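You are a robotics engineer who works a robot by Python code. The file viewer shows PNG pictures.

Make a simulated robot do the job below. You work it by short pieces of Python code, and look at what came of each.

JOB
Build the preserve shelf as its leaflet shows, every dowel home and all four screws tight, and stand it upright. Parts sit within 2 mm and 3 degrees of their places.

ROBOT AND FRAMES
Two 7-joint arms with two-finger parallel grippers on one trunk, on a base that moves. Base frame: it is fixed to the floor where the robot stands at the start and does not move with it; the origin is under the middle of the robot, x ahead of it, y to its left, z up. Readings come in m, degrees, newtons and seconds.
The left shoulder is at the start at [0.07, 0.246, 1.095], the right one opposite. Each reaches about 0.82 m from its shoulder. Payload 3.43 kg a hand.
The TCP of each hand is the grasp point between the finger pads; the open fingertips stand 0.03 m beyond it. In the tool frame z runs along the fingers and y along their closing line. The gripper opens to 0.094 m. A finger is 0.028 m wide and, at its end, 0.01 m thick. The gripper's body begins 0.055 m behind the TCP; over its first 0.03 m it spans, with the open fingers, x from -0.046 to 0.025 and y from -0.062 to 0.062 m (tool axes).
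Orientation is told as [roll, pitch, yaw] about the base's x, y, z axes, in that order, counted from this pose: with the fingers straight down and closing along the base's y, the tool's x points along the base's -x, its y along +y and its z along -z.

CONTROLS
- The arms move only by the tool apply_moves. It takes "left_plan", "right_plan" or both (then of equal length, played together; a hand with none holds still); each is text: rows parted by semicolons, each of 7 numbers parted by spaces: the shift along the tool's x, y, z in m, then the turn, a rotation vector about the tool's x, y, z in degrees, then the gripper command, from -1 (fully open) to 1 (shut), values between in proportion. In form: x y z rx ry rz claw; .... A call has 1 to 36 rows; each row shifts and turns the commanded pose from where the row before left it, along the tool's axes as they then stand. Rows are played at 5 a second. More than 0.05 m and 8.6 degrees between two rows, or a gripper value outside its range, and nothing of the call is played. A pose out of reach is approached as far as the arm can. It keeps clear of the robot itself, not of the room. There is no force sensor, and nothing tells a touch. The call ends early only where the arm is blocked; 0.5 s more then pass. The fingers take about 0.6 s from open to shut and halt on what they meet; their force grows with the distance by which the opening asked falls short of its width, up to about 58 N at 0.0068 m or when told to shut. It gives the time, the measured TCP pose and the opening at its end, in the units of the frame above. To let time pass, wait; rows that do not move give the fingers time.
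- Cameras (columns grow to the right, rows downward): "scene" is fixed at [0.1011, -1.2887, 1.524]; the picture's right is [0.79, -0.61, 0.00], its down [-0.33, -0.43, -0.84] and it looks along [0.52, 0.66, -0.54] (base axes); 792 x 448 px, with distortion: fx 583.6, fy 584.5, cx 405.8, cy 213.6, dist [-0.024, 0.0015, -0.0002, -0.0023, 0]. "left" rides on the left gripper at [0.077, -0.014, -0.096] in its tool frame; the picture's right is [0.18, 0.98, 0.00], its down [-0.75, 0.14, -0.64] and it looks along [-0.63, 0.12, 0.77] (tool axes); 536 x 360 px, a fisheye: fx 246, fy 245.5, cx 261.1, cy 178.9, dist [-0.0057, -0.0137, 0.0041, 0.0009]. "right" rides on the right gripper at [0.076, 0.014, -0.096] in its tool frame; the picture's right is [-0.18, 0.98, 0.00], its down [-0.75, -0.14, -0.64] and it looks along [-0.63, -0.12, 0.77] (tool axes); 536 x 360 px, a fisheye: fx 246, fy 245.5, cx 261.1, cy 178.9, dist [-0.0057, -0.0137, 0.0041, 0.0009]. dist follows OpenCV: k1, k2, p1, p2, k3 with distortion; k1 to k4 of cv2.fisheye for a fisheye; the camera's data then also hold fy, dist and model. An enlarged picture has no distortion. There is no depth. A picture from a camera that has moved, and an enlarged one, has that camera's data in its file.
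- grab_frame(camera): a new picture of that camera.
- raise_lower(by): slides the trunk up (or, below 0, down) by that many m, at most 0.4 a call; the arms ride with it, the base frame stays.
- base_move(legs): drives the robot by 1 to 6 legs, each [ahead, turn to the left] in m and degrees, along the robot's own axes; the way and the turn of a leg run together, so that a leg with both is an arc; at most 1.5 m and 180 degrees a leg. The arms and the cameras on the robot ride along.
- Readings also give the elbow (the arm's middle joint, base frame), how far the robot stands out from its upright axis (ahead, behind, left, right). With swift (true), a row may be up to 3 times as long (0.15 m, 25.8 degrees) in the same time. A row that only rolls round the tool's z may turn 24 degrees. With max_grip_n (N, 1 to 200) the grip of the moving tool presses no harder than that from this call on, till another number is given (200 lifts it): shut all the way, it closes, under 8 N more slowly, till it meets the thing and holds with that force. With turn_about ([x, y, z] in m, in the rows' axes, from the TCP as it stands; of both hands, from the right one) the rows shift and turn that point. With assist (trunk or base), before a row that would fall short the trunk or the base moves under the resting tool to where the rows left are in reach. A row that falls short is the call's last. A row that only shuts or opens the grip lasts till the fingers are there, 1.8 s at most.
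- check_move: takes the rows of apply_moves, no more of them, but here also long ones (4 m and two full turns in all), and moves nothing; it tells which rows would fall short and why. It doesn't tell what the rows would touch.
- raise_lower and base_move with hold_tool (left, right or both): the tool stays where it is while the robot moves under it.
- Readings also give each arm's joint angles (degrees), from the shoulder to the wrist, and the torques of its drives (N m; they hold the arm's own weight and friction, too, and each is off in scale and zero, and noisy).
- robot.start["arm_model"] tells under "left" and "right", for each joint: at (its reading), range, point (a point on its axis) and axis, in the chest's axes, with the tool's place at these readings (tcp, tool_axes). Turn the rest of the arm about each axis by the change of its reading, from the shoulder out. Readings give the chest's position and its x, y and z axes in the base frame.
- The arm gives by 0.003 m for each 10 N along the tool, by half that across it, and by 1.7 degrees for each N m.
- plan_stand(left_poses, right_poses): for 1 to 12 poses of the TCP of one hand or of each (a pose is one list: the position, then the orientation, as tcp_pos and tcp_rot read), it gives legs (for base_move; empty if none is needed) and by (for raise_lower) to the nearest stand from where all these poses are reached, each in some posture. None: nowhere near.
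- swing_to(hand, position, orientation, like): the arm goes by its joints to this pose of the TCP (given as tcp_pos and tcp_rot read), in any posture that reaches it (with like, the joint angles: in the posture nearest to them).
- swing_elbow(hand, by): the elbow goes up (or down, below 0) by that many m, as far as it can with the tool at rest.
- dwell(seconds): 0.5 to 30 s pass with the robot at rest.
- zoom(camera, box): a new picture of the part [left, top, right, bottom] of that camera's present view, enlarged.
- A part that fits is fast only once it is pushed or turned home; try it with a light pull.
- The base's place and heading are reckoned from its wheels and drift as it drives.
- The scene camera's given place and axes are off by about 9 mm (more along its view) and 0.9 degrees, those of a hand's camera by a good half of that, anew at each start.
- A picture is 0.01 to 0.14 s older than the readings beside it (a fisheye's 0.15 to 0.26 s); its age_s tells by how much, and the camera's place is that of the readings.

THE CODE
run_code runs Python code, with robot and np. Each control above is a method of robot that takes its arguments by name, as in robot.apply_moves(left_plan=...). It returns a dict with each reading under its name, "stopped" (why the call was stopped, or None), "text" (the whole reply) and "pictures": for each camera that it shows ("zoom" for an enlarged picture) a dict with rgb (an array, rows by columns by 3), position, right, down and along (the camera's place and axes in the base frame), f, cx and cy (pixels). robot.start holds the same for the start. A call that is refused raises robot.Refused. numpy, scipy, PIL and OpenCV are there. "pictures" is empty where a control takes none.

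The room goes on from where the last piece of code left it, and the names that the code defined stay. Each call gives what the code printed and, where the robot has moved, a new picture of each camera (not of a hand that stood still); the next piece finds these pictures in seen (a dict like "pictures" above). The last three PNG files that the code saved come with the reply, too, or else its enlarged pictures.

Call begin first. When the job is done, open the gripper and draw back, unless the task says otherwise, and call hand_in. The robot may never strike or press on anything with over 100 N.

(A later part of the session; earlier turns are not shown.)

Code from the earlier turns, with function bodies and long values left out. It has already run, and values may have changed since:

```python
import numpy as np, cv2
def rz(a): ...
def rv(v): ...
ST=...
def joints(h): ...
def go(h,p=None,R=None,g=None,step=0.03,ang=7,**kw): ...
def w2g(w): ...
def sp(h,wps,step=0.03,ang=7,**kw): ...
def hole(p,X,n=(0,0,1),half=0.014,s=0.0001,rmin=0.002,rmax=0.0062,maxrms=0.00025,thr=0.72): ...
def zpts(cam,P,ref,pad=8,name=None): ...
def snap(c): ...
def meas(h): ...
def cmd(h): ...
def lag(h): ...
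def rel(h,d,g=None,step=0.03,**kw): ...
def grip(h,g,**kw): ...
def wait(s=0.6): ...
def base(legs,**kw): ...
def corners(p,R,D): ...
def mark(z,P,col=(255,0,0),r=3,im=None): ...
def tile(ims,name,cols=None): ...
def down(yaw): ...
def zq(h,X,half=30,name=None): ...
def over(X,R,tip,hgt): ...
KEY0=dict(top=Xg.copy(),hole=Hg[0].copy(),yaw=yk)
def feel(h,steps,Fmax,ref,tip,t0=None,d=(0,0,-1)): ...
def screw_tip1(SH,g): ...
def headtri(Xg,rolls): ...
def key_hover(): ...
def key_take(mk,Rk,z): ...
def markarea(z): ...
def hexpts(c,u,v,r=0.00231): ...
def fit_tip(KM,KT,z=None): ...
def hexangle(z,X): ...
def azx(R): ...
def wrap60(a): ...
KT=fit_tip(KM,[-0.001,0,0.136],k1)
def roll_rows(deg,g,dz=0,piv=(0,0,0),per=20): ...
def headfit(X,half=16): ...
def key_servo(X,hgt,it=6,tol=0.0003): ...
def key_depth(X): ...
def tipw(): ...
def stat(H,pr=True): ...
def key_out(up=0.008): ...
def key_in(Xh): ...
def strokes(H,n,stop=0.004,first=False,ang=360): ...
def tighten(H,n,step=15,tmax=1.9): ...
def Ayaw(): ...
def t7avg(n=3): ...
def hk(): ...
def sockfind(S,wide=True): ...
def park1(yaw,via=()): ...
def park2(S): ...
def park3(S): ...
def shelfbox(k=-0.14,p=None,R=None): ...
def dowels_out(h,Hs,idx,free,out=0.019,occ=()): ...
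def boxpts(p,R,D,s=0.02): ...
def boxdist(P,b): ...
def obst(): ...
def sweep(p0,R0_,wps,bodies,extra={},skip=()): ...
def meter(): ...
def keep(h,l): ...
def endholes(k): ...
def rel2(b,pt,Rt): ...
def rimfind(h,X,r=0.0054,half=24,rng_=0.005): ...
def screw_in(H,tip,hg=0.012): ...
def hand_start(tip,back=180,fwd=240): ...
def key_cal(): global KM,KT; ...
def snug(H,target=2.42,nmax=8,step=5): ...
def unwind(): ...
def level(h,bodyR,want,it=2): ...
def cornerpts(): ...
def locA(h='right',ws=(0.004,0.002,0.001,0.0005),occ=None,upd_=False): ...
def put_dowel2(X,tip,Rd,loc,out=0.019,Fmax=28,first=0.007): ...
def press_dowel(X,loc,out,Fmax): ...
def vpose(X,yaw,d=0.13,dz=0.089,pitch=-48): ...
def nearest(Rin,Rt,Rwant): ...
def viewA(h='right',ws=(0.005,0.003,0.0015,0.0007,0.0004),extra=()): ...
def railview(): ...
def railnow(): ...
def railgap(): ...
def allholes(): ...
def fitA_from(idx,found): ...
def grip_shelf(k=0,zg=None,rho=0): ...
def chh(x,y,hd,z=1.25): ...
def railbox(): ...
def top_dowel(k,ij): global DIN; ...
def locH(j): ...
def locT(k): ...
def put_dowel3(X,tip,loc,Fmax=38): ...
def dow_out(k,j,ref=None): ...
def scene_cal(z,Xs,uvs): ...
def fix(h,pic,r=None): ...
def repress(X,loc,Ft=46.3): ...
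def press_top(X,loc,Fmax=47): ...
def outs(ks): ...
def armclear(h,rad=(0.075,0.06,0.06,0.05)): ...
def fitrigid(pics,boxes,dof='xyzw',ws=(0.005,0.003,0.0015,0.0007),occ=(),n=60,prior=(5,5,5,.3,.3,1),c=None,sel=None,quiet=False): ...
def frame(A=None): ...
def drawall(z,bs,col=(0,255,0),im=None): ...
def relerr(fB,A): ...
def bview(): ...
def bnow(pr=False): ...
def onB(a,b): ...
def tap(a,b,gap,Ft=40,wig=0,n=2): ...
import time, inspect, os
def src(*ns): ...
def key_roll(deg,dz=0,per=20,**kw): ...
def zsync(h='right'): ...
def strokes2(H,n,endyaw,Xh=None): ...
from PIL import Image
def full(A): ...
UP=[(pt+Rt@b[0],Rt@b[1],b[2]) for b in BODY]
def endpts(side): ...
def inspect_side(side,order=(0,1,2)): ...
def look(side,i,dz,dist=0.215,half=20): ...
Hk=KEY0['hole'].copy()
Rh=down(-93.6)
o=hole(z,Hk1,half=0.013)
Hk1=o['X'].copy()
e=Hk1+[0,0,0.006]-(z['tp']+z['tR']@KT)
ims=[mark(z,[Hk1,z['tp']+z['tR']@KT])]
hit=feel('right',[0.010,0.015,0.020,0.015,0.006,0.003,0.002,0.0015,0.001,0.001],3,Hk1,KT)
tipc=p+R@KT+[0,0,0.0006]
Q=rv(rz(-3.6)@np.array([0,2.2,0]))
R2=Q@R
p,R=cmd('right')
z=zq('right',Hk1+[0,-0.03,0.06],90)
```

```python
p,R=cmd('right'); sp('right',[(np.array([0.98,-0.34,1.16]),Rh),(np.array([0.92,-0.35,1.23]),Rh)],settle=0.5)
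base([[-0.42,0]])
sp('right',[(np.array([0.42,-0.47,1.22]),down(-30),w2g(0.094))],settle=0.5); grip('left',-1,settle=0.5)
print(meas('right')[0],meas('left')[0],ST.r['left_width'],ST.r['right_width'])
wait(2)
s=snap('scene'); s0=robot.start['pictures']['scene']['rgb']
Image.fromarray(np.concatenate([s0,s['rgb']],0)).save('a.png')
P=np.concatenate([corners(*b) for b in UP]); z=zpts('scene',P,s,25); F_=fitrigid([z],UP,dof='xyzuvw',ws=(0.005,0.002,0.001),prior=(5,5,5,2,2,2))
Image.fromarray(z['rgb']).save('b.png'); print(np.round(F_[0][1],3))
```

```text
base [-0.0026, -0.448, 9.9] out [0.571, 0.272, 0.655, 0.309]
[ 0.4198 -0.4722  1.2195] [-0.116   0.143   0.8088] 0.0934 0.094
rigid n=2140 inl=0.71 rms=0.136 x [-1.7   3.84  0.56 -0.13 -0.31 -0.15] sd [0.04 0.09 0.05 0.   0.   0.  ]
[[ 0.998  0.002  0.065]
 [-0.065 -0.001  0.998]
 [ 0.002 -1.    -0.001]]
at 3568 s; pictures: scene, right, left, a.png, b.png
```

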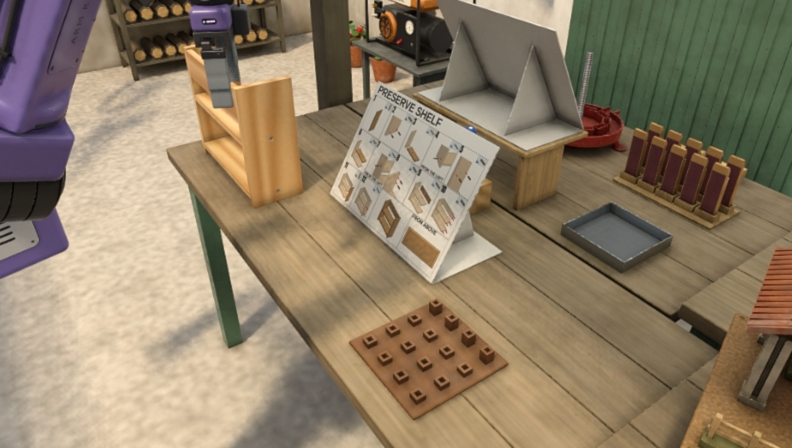

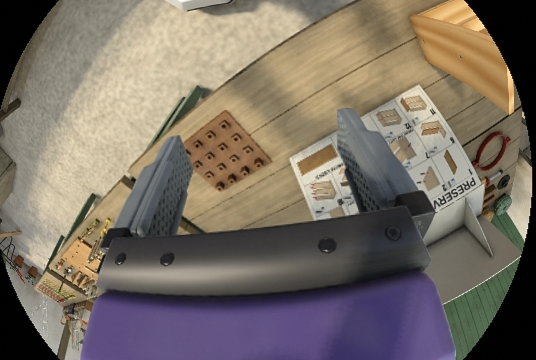

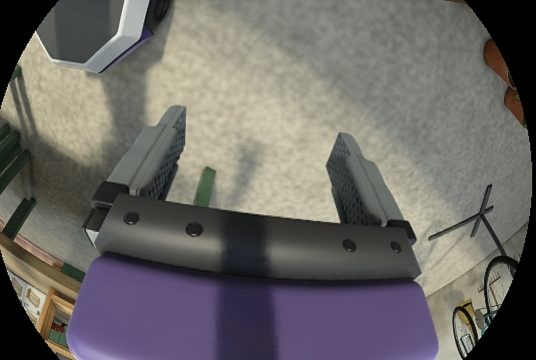

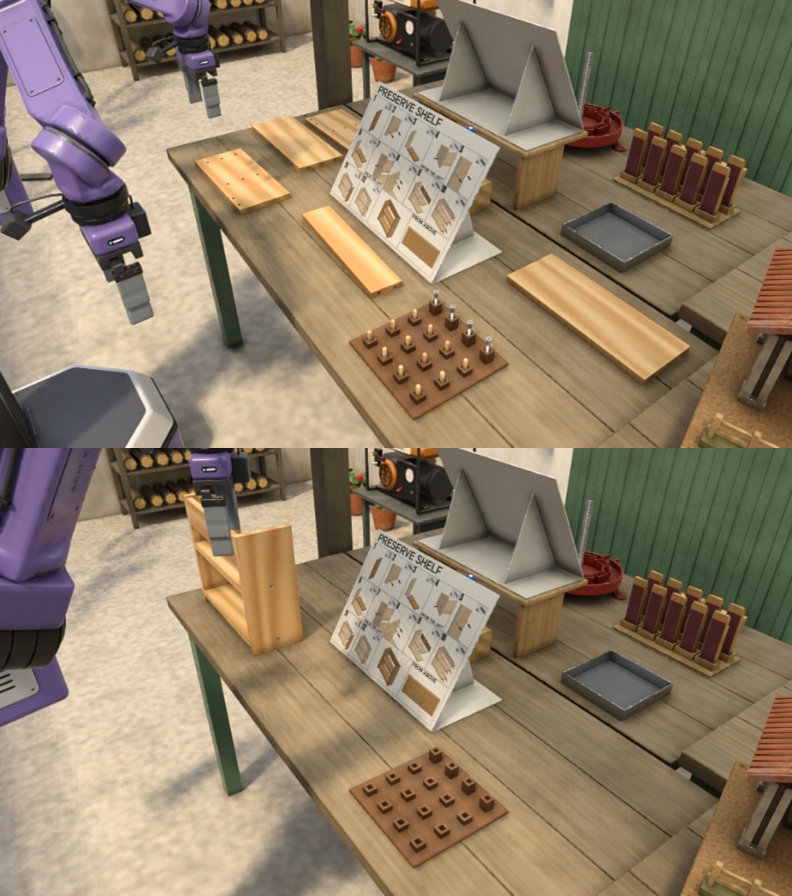

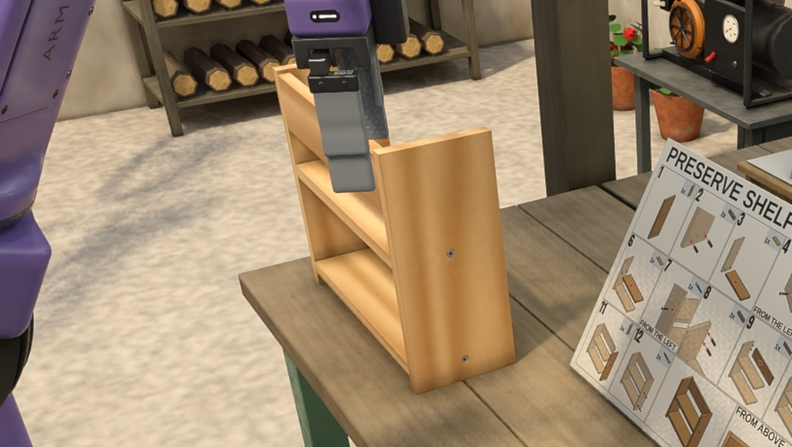

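```python
sp('right',[(np.array([0.40,-0.60,1.30]),down(-10))],settle=0.6)
s=snap('scene'); z=zpts('scene',P,s,20); Image.fromarray(z['rgb']).save('b.png'); print(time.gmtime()[3:6])
```

```text
(7, 31, 58)
at 3571 s; pictures: scene, right, b.png
```

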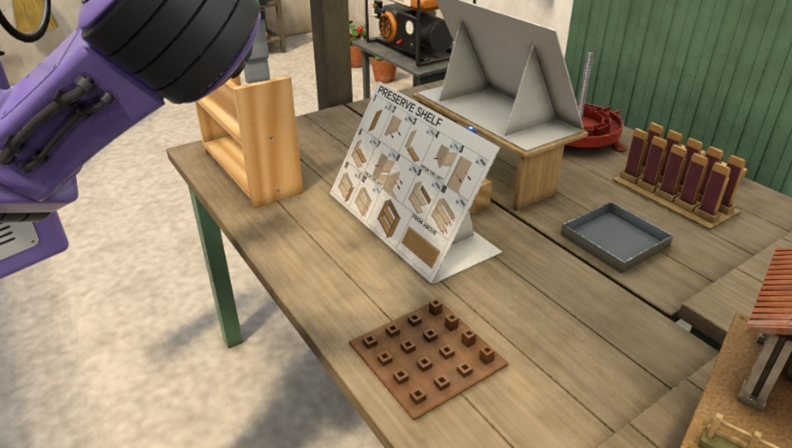

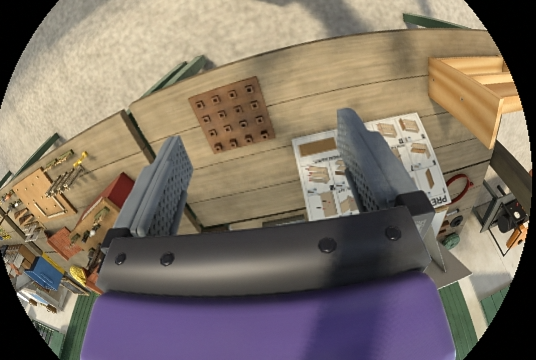

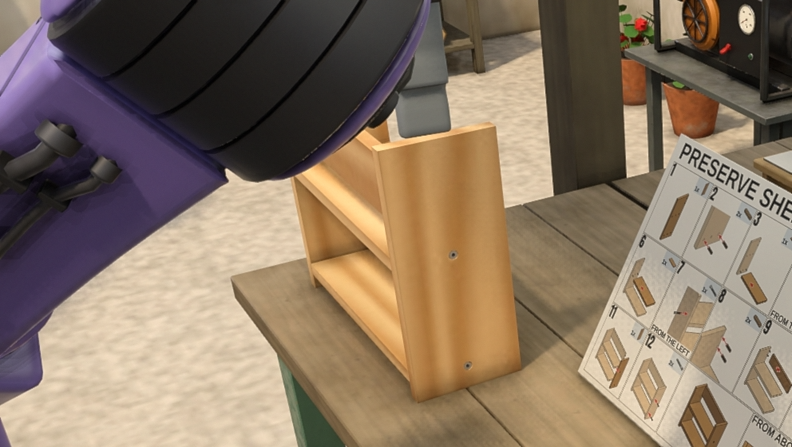

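Request:
hand_in()

```text
Handed in.
```

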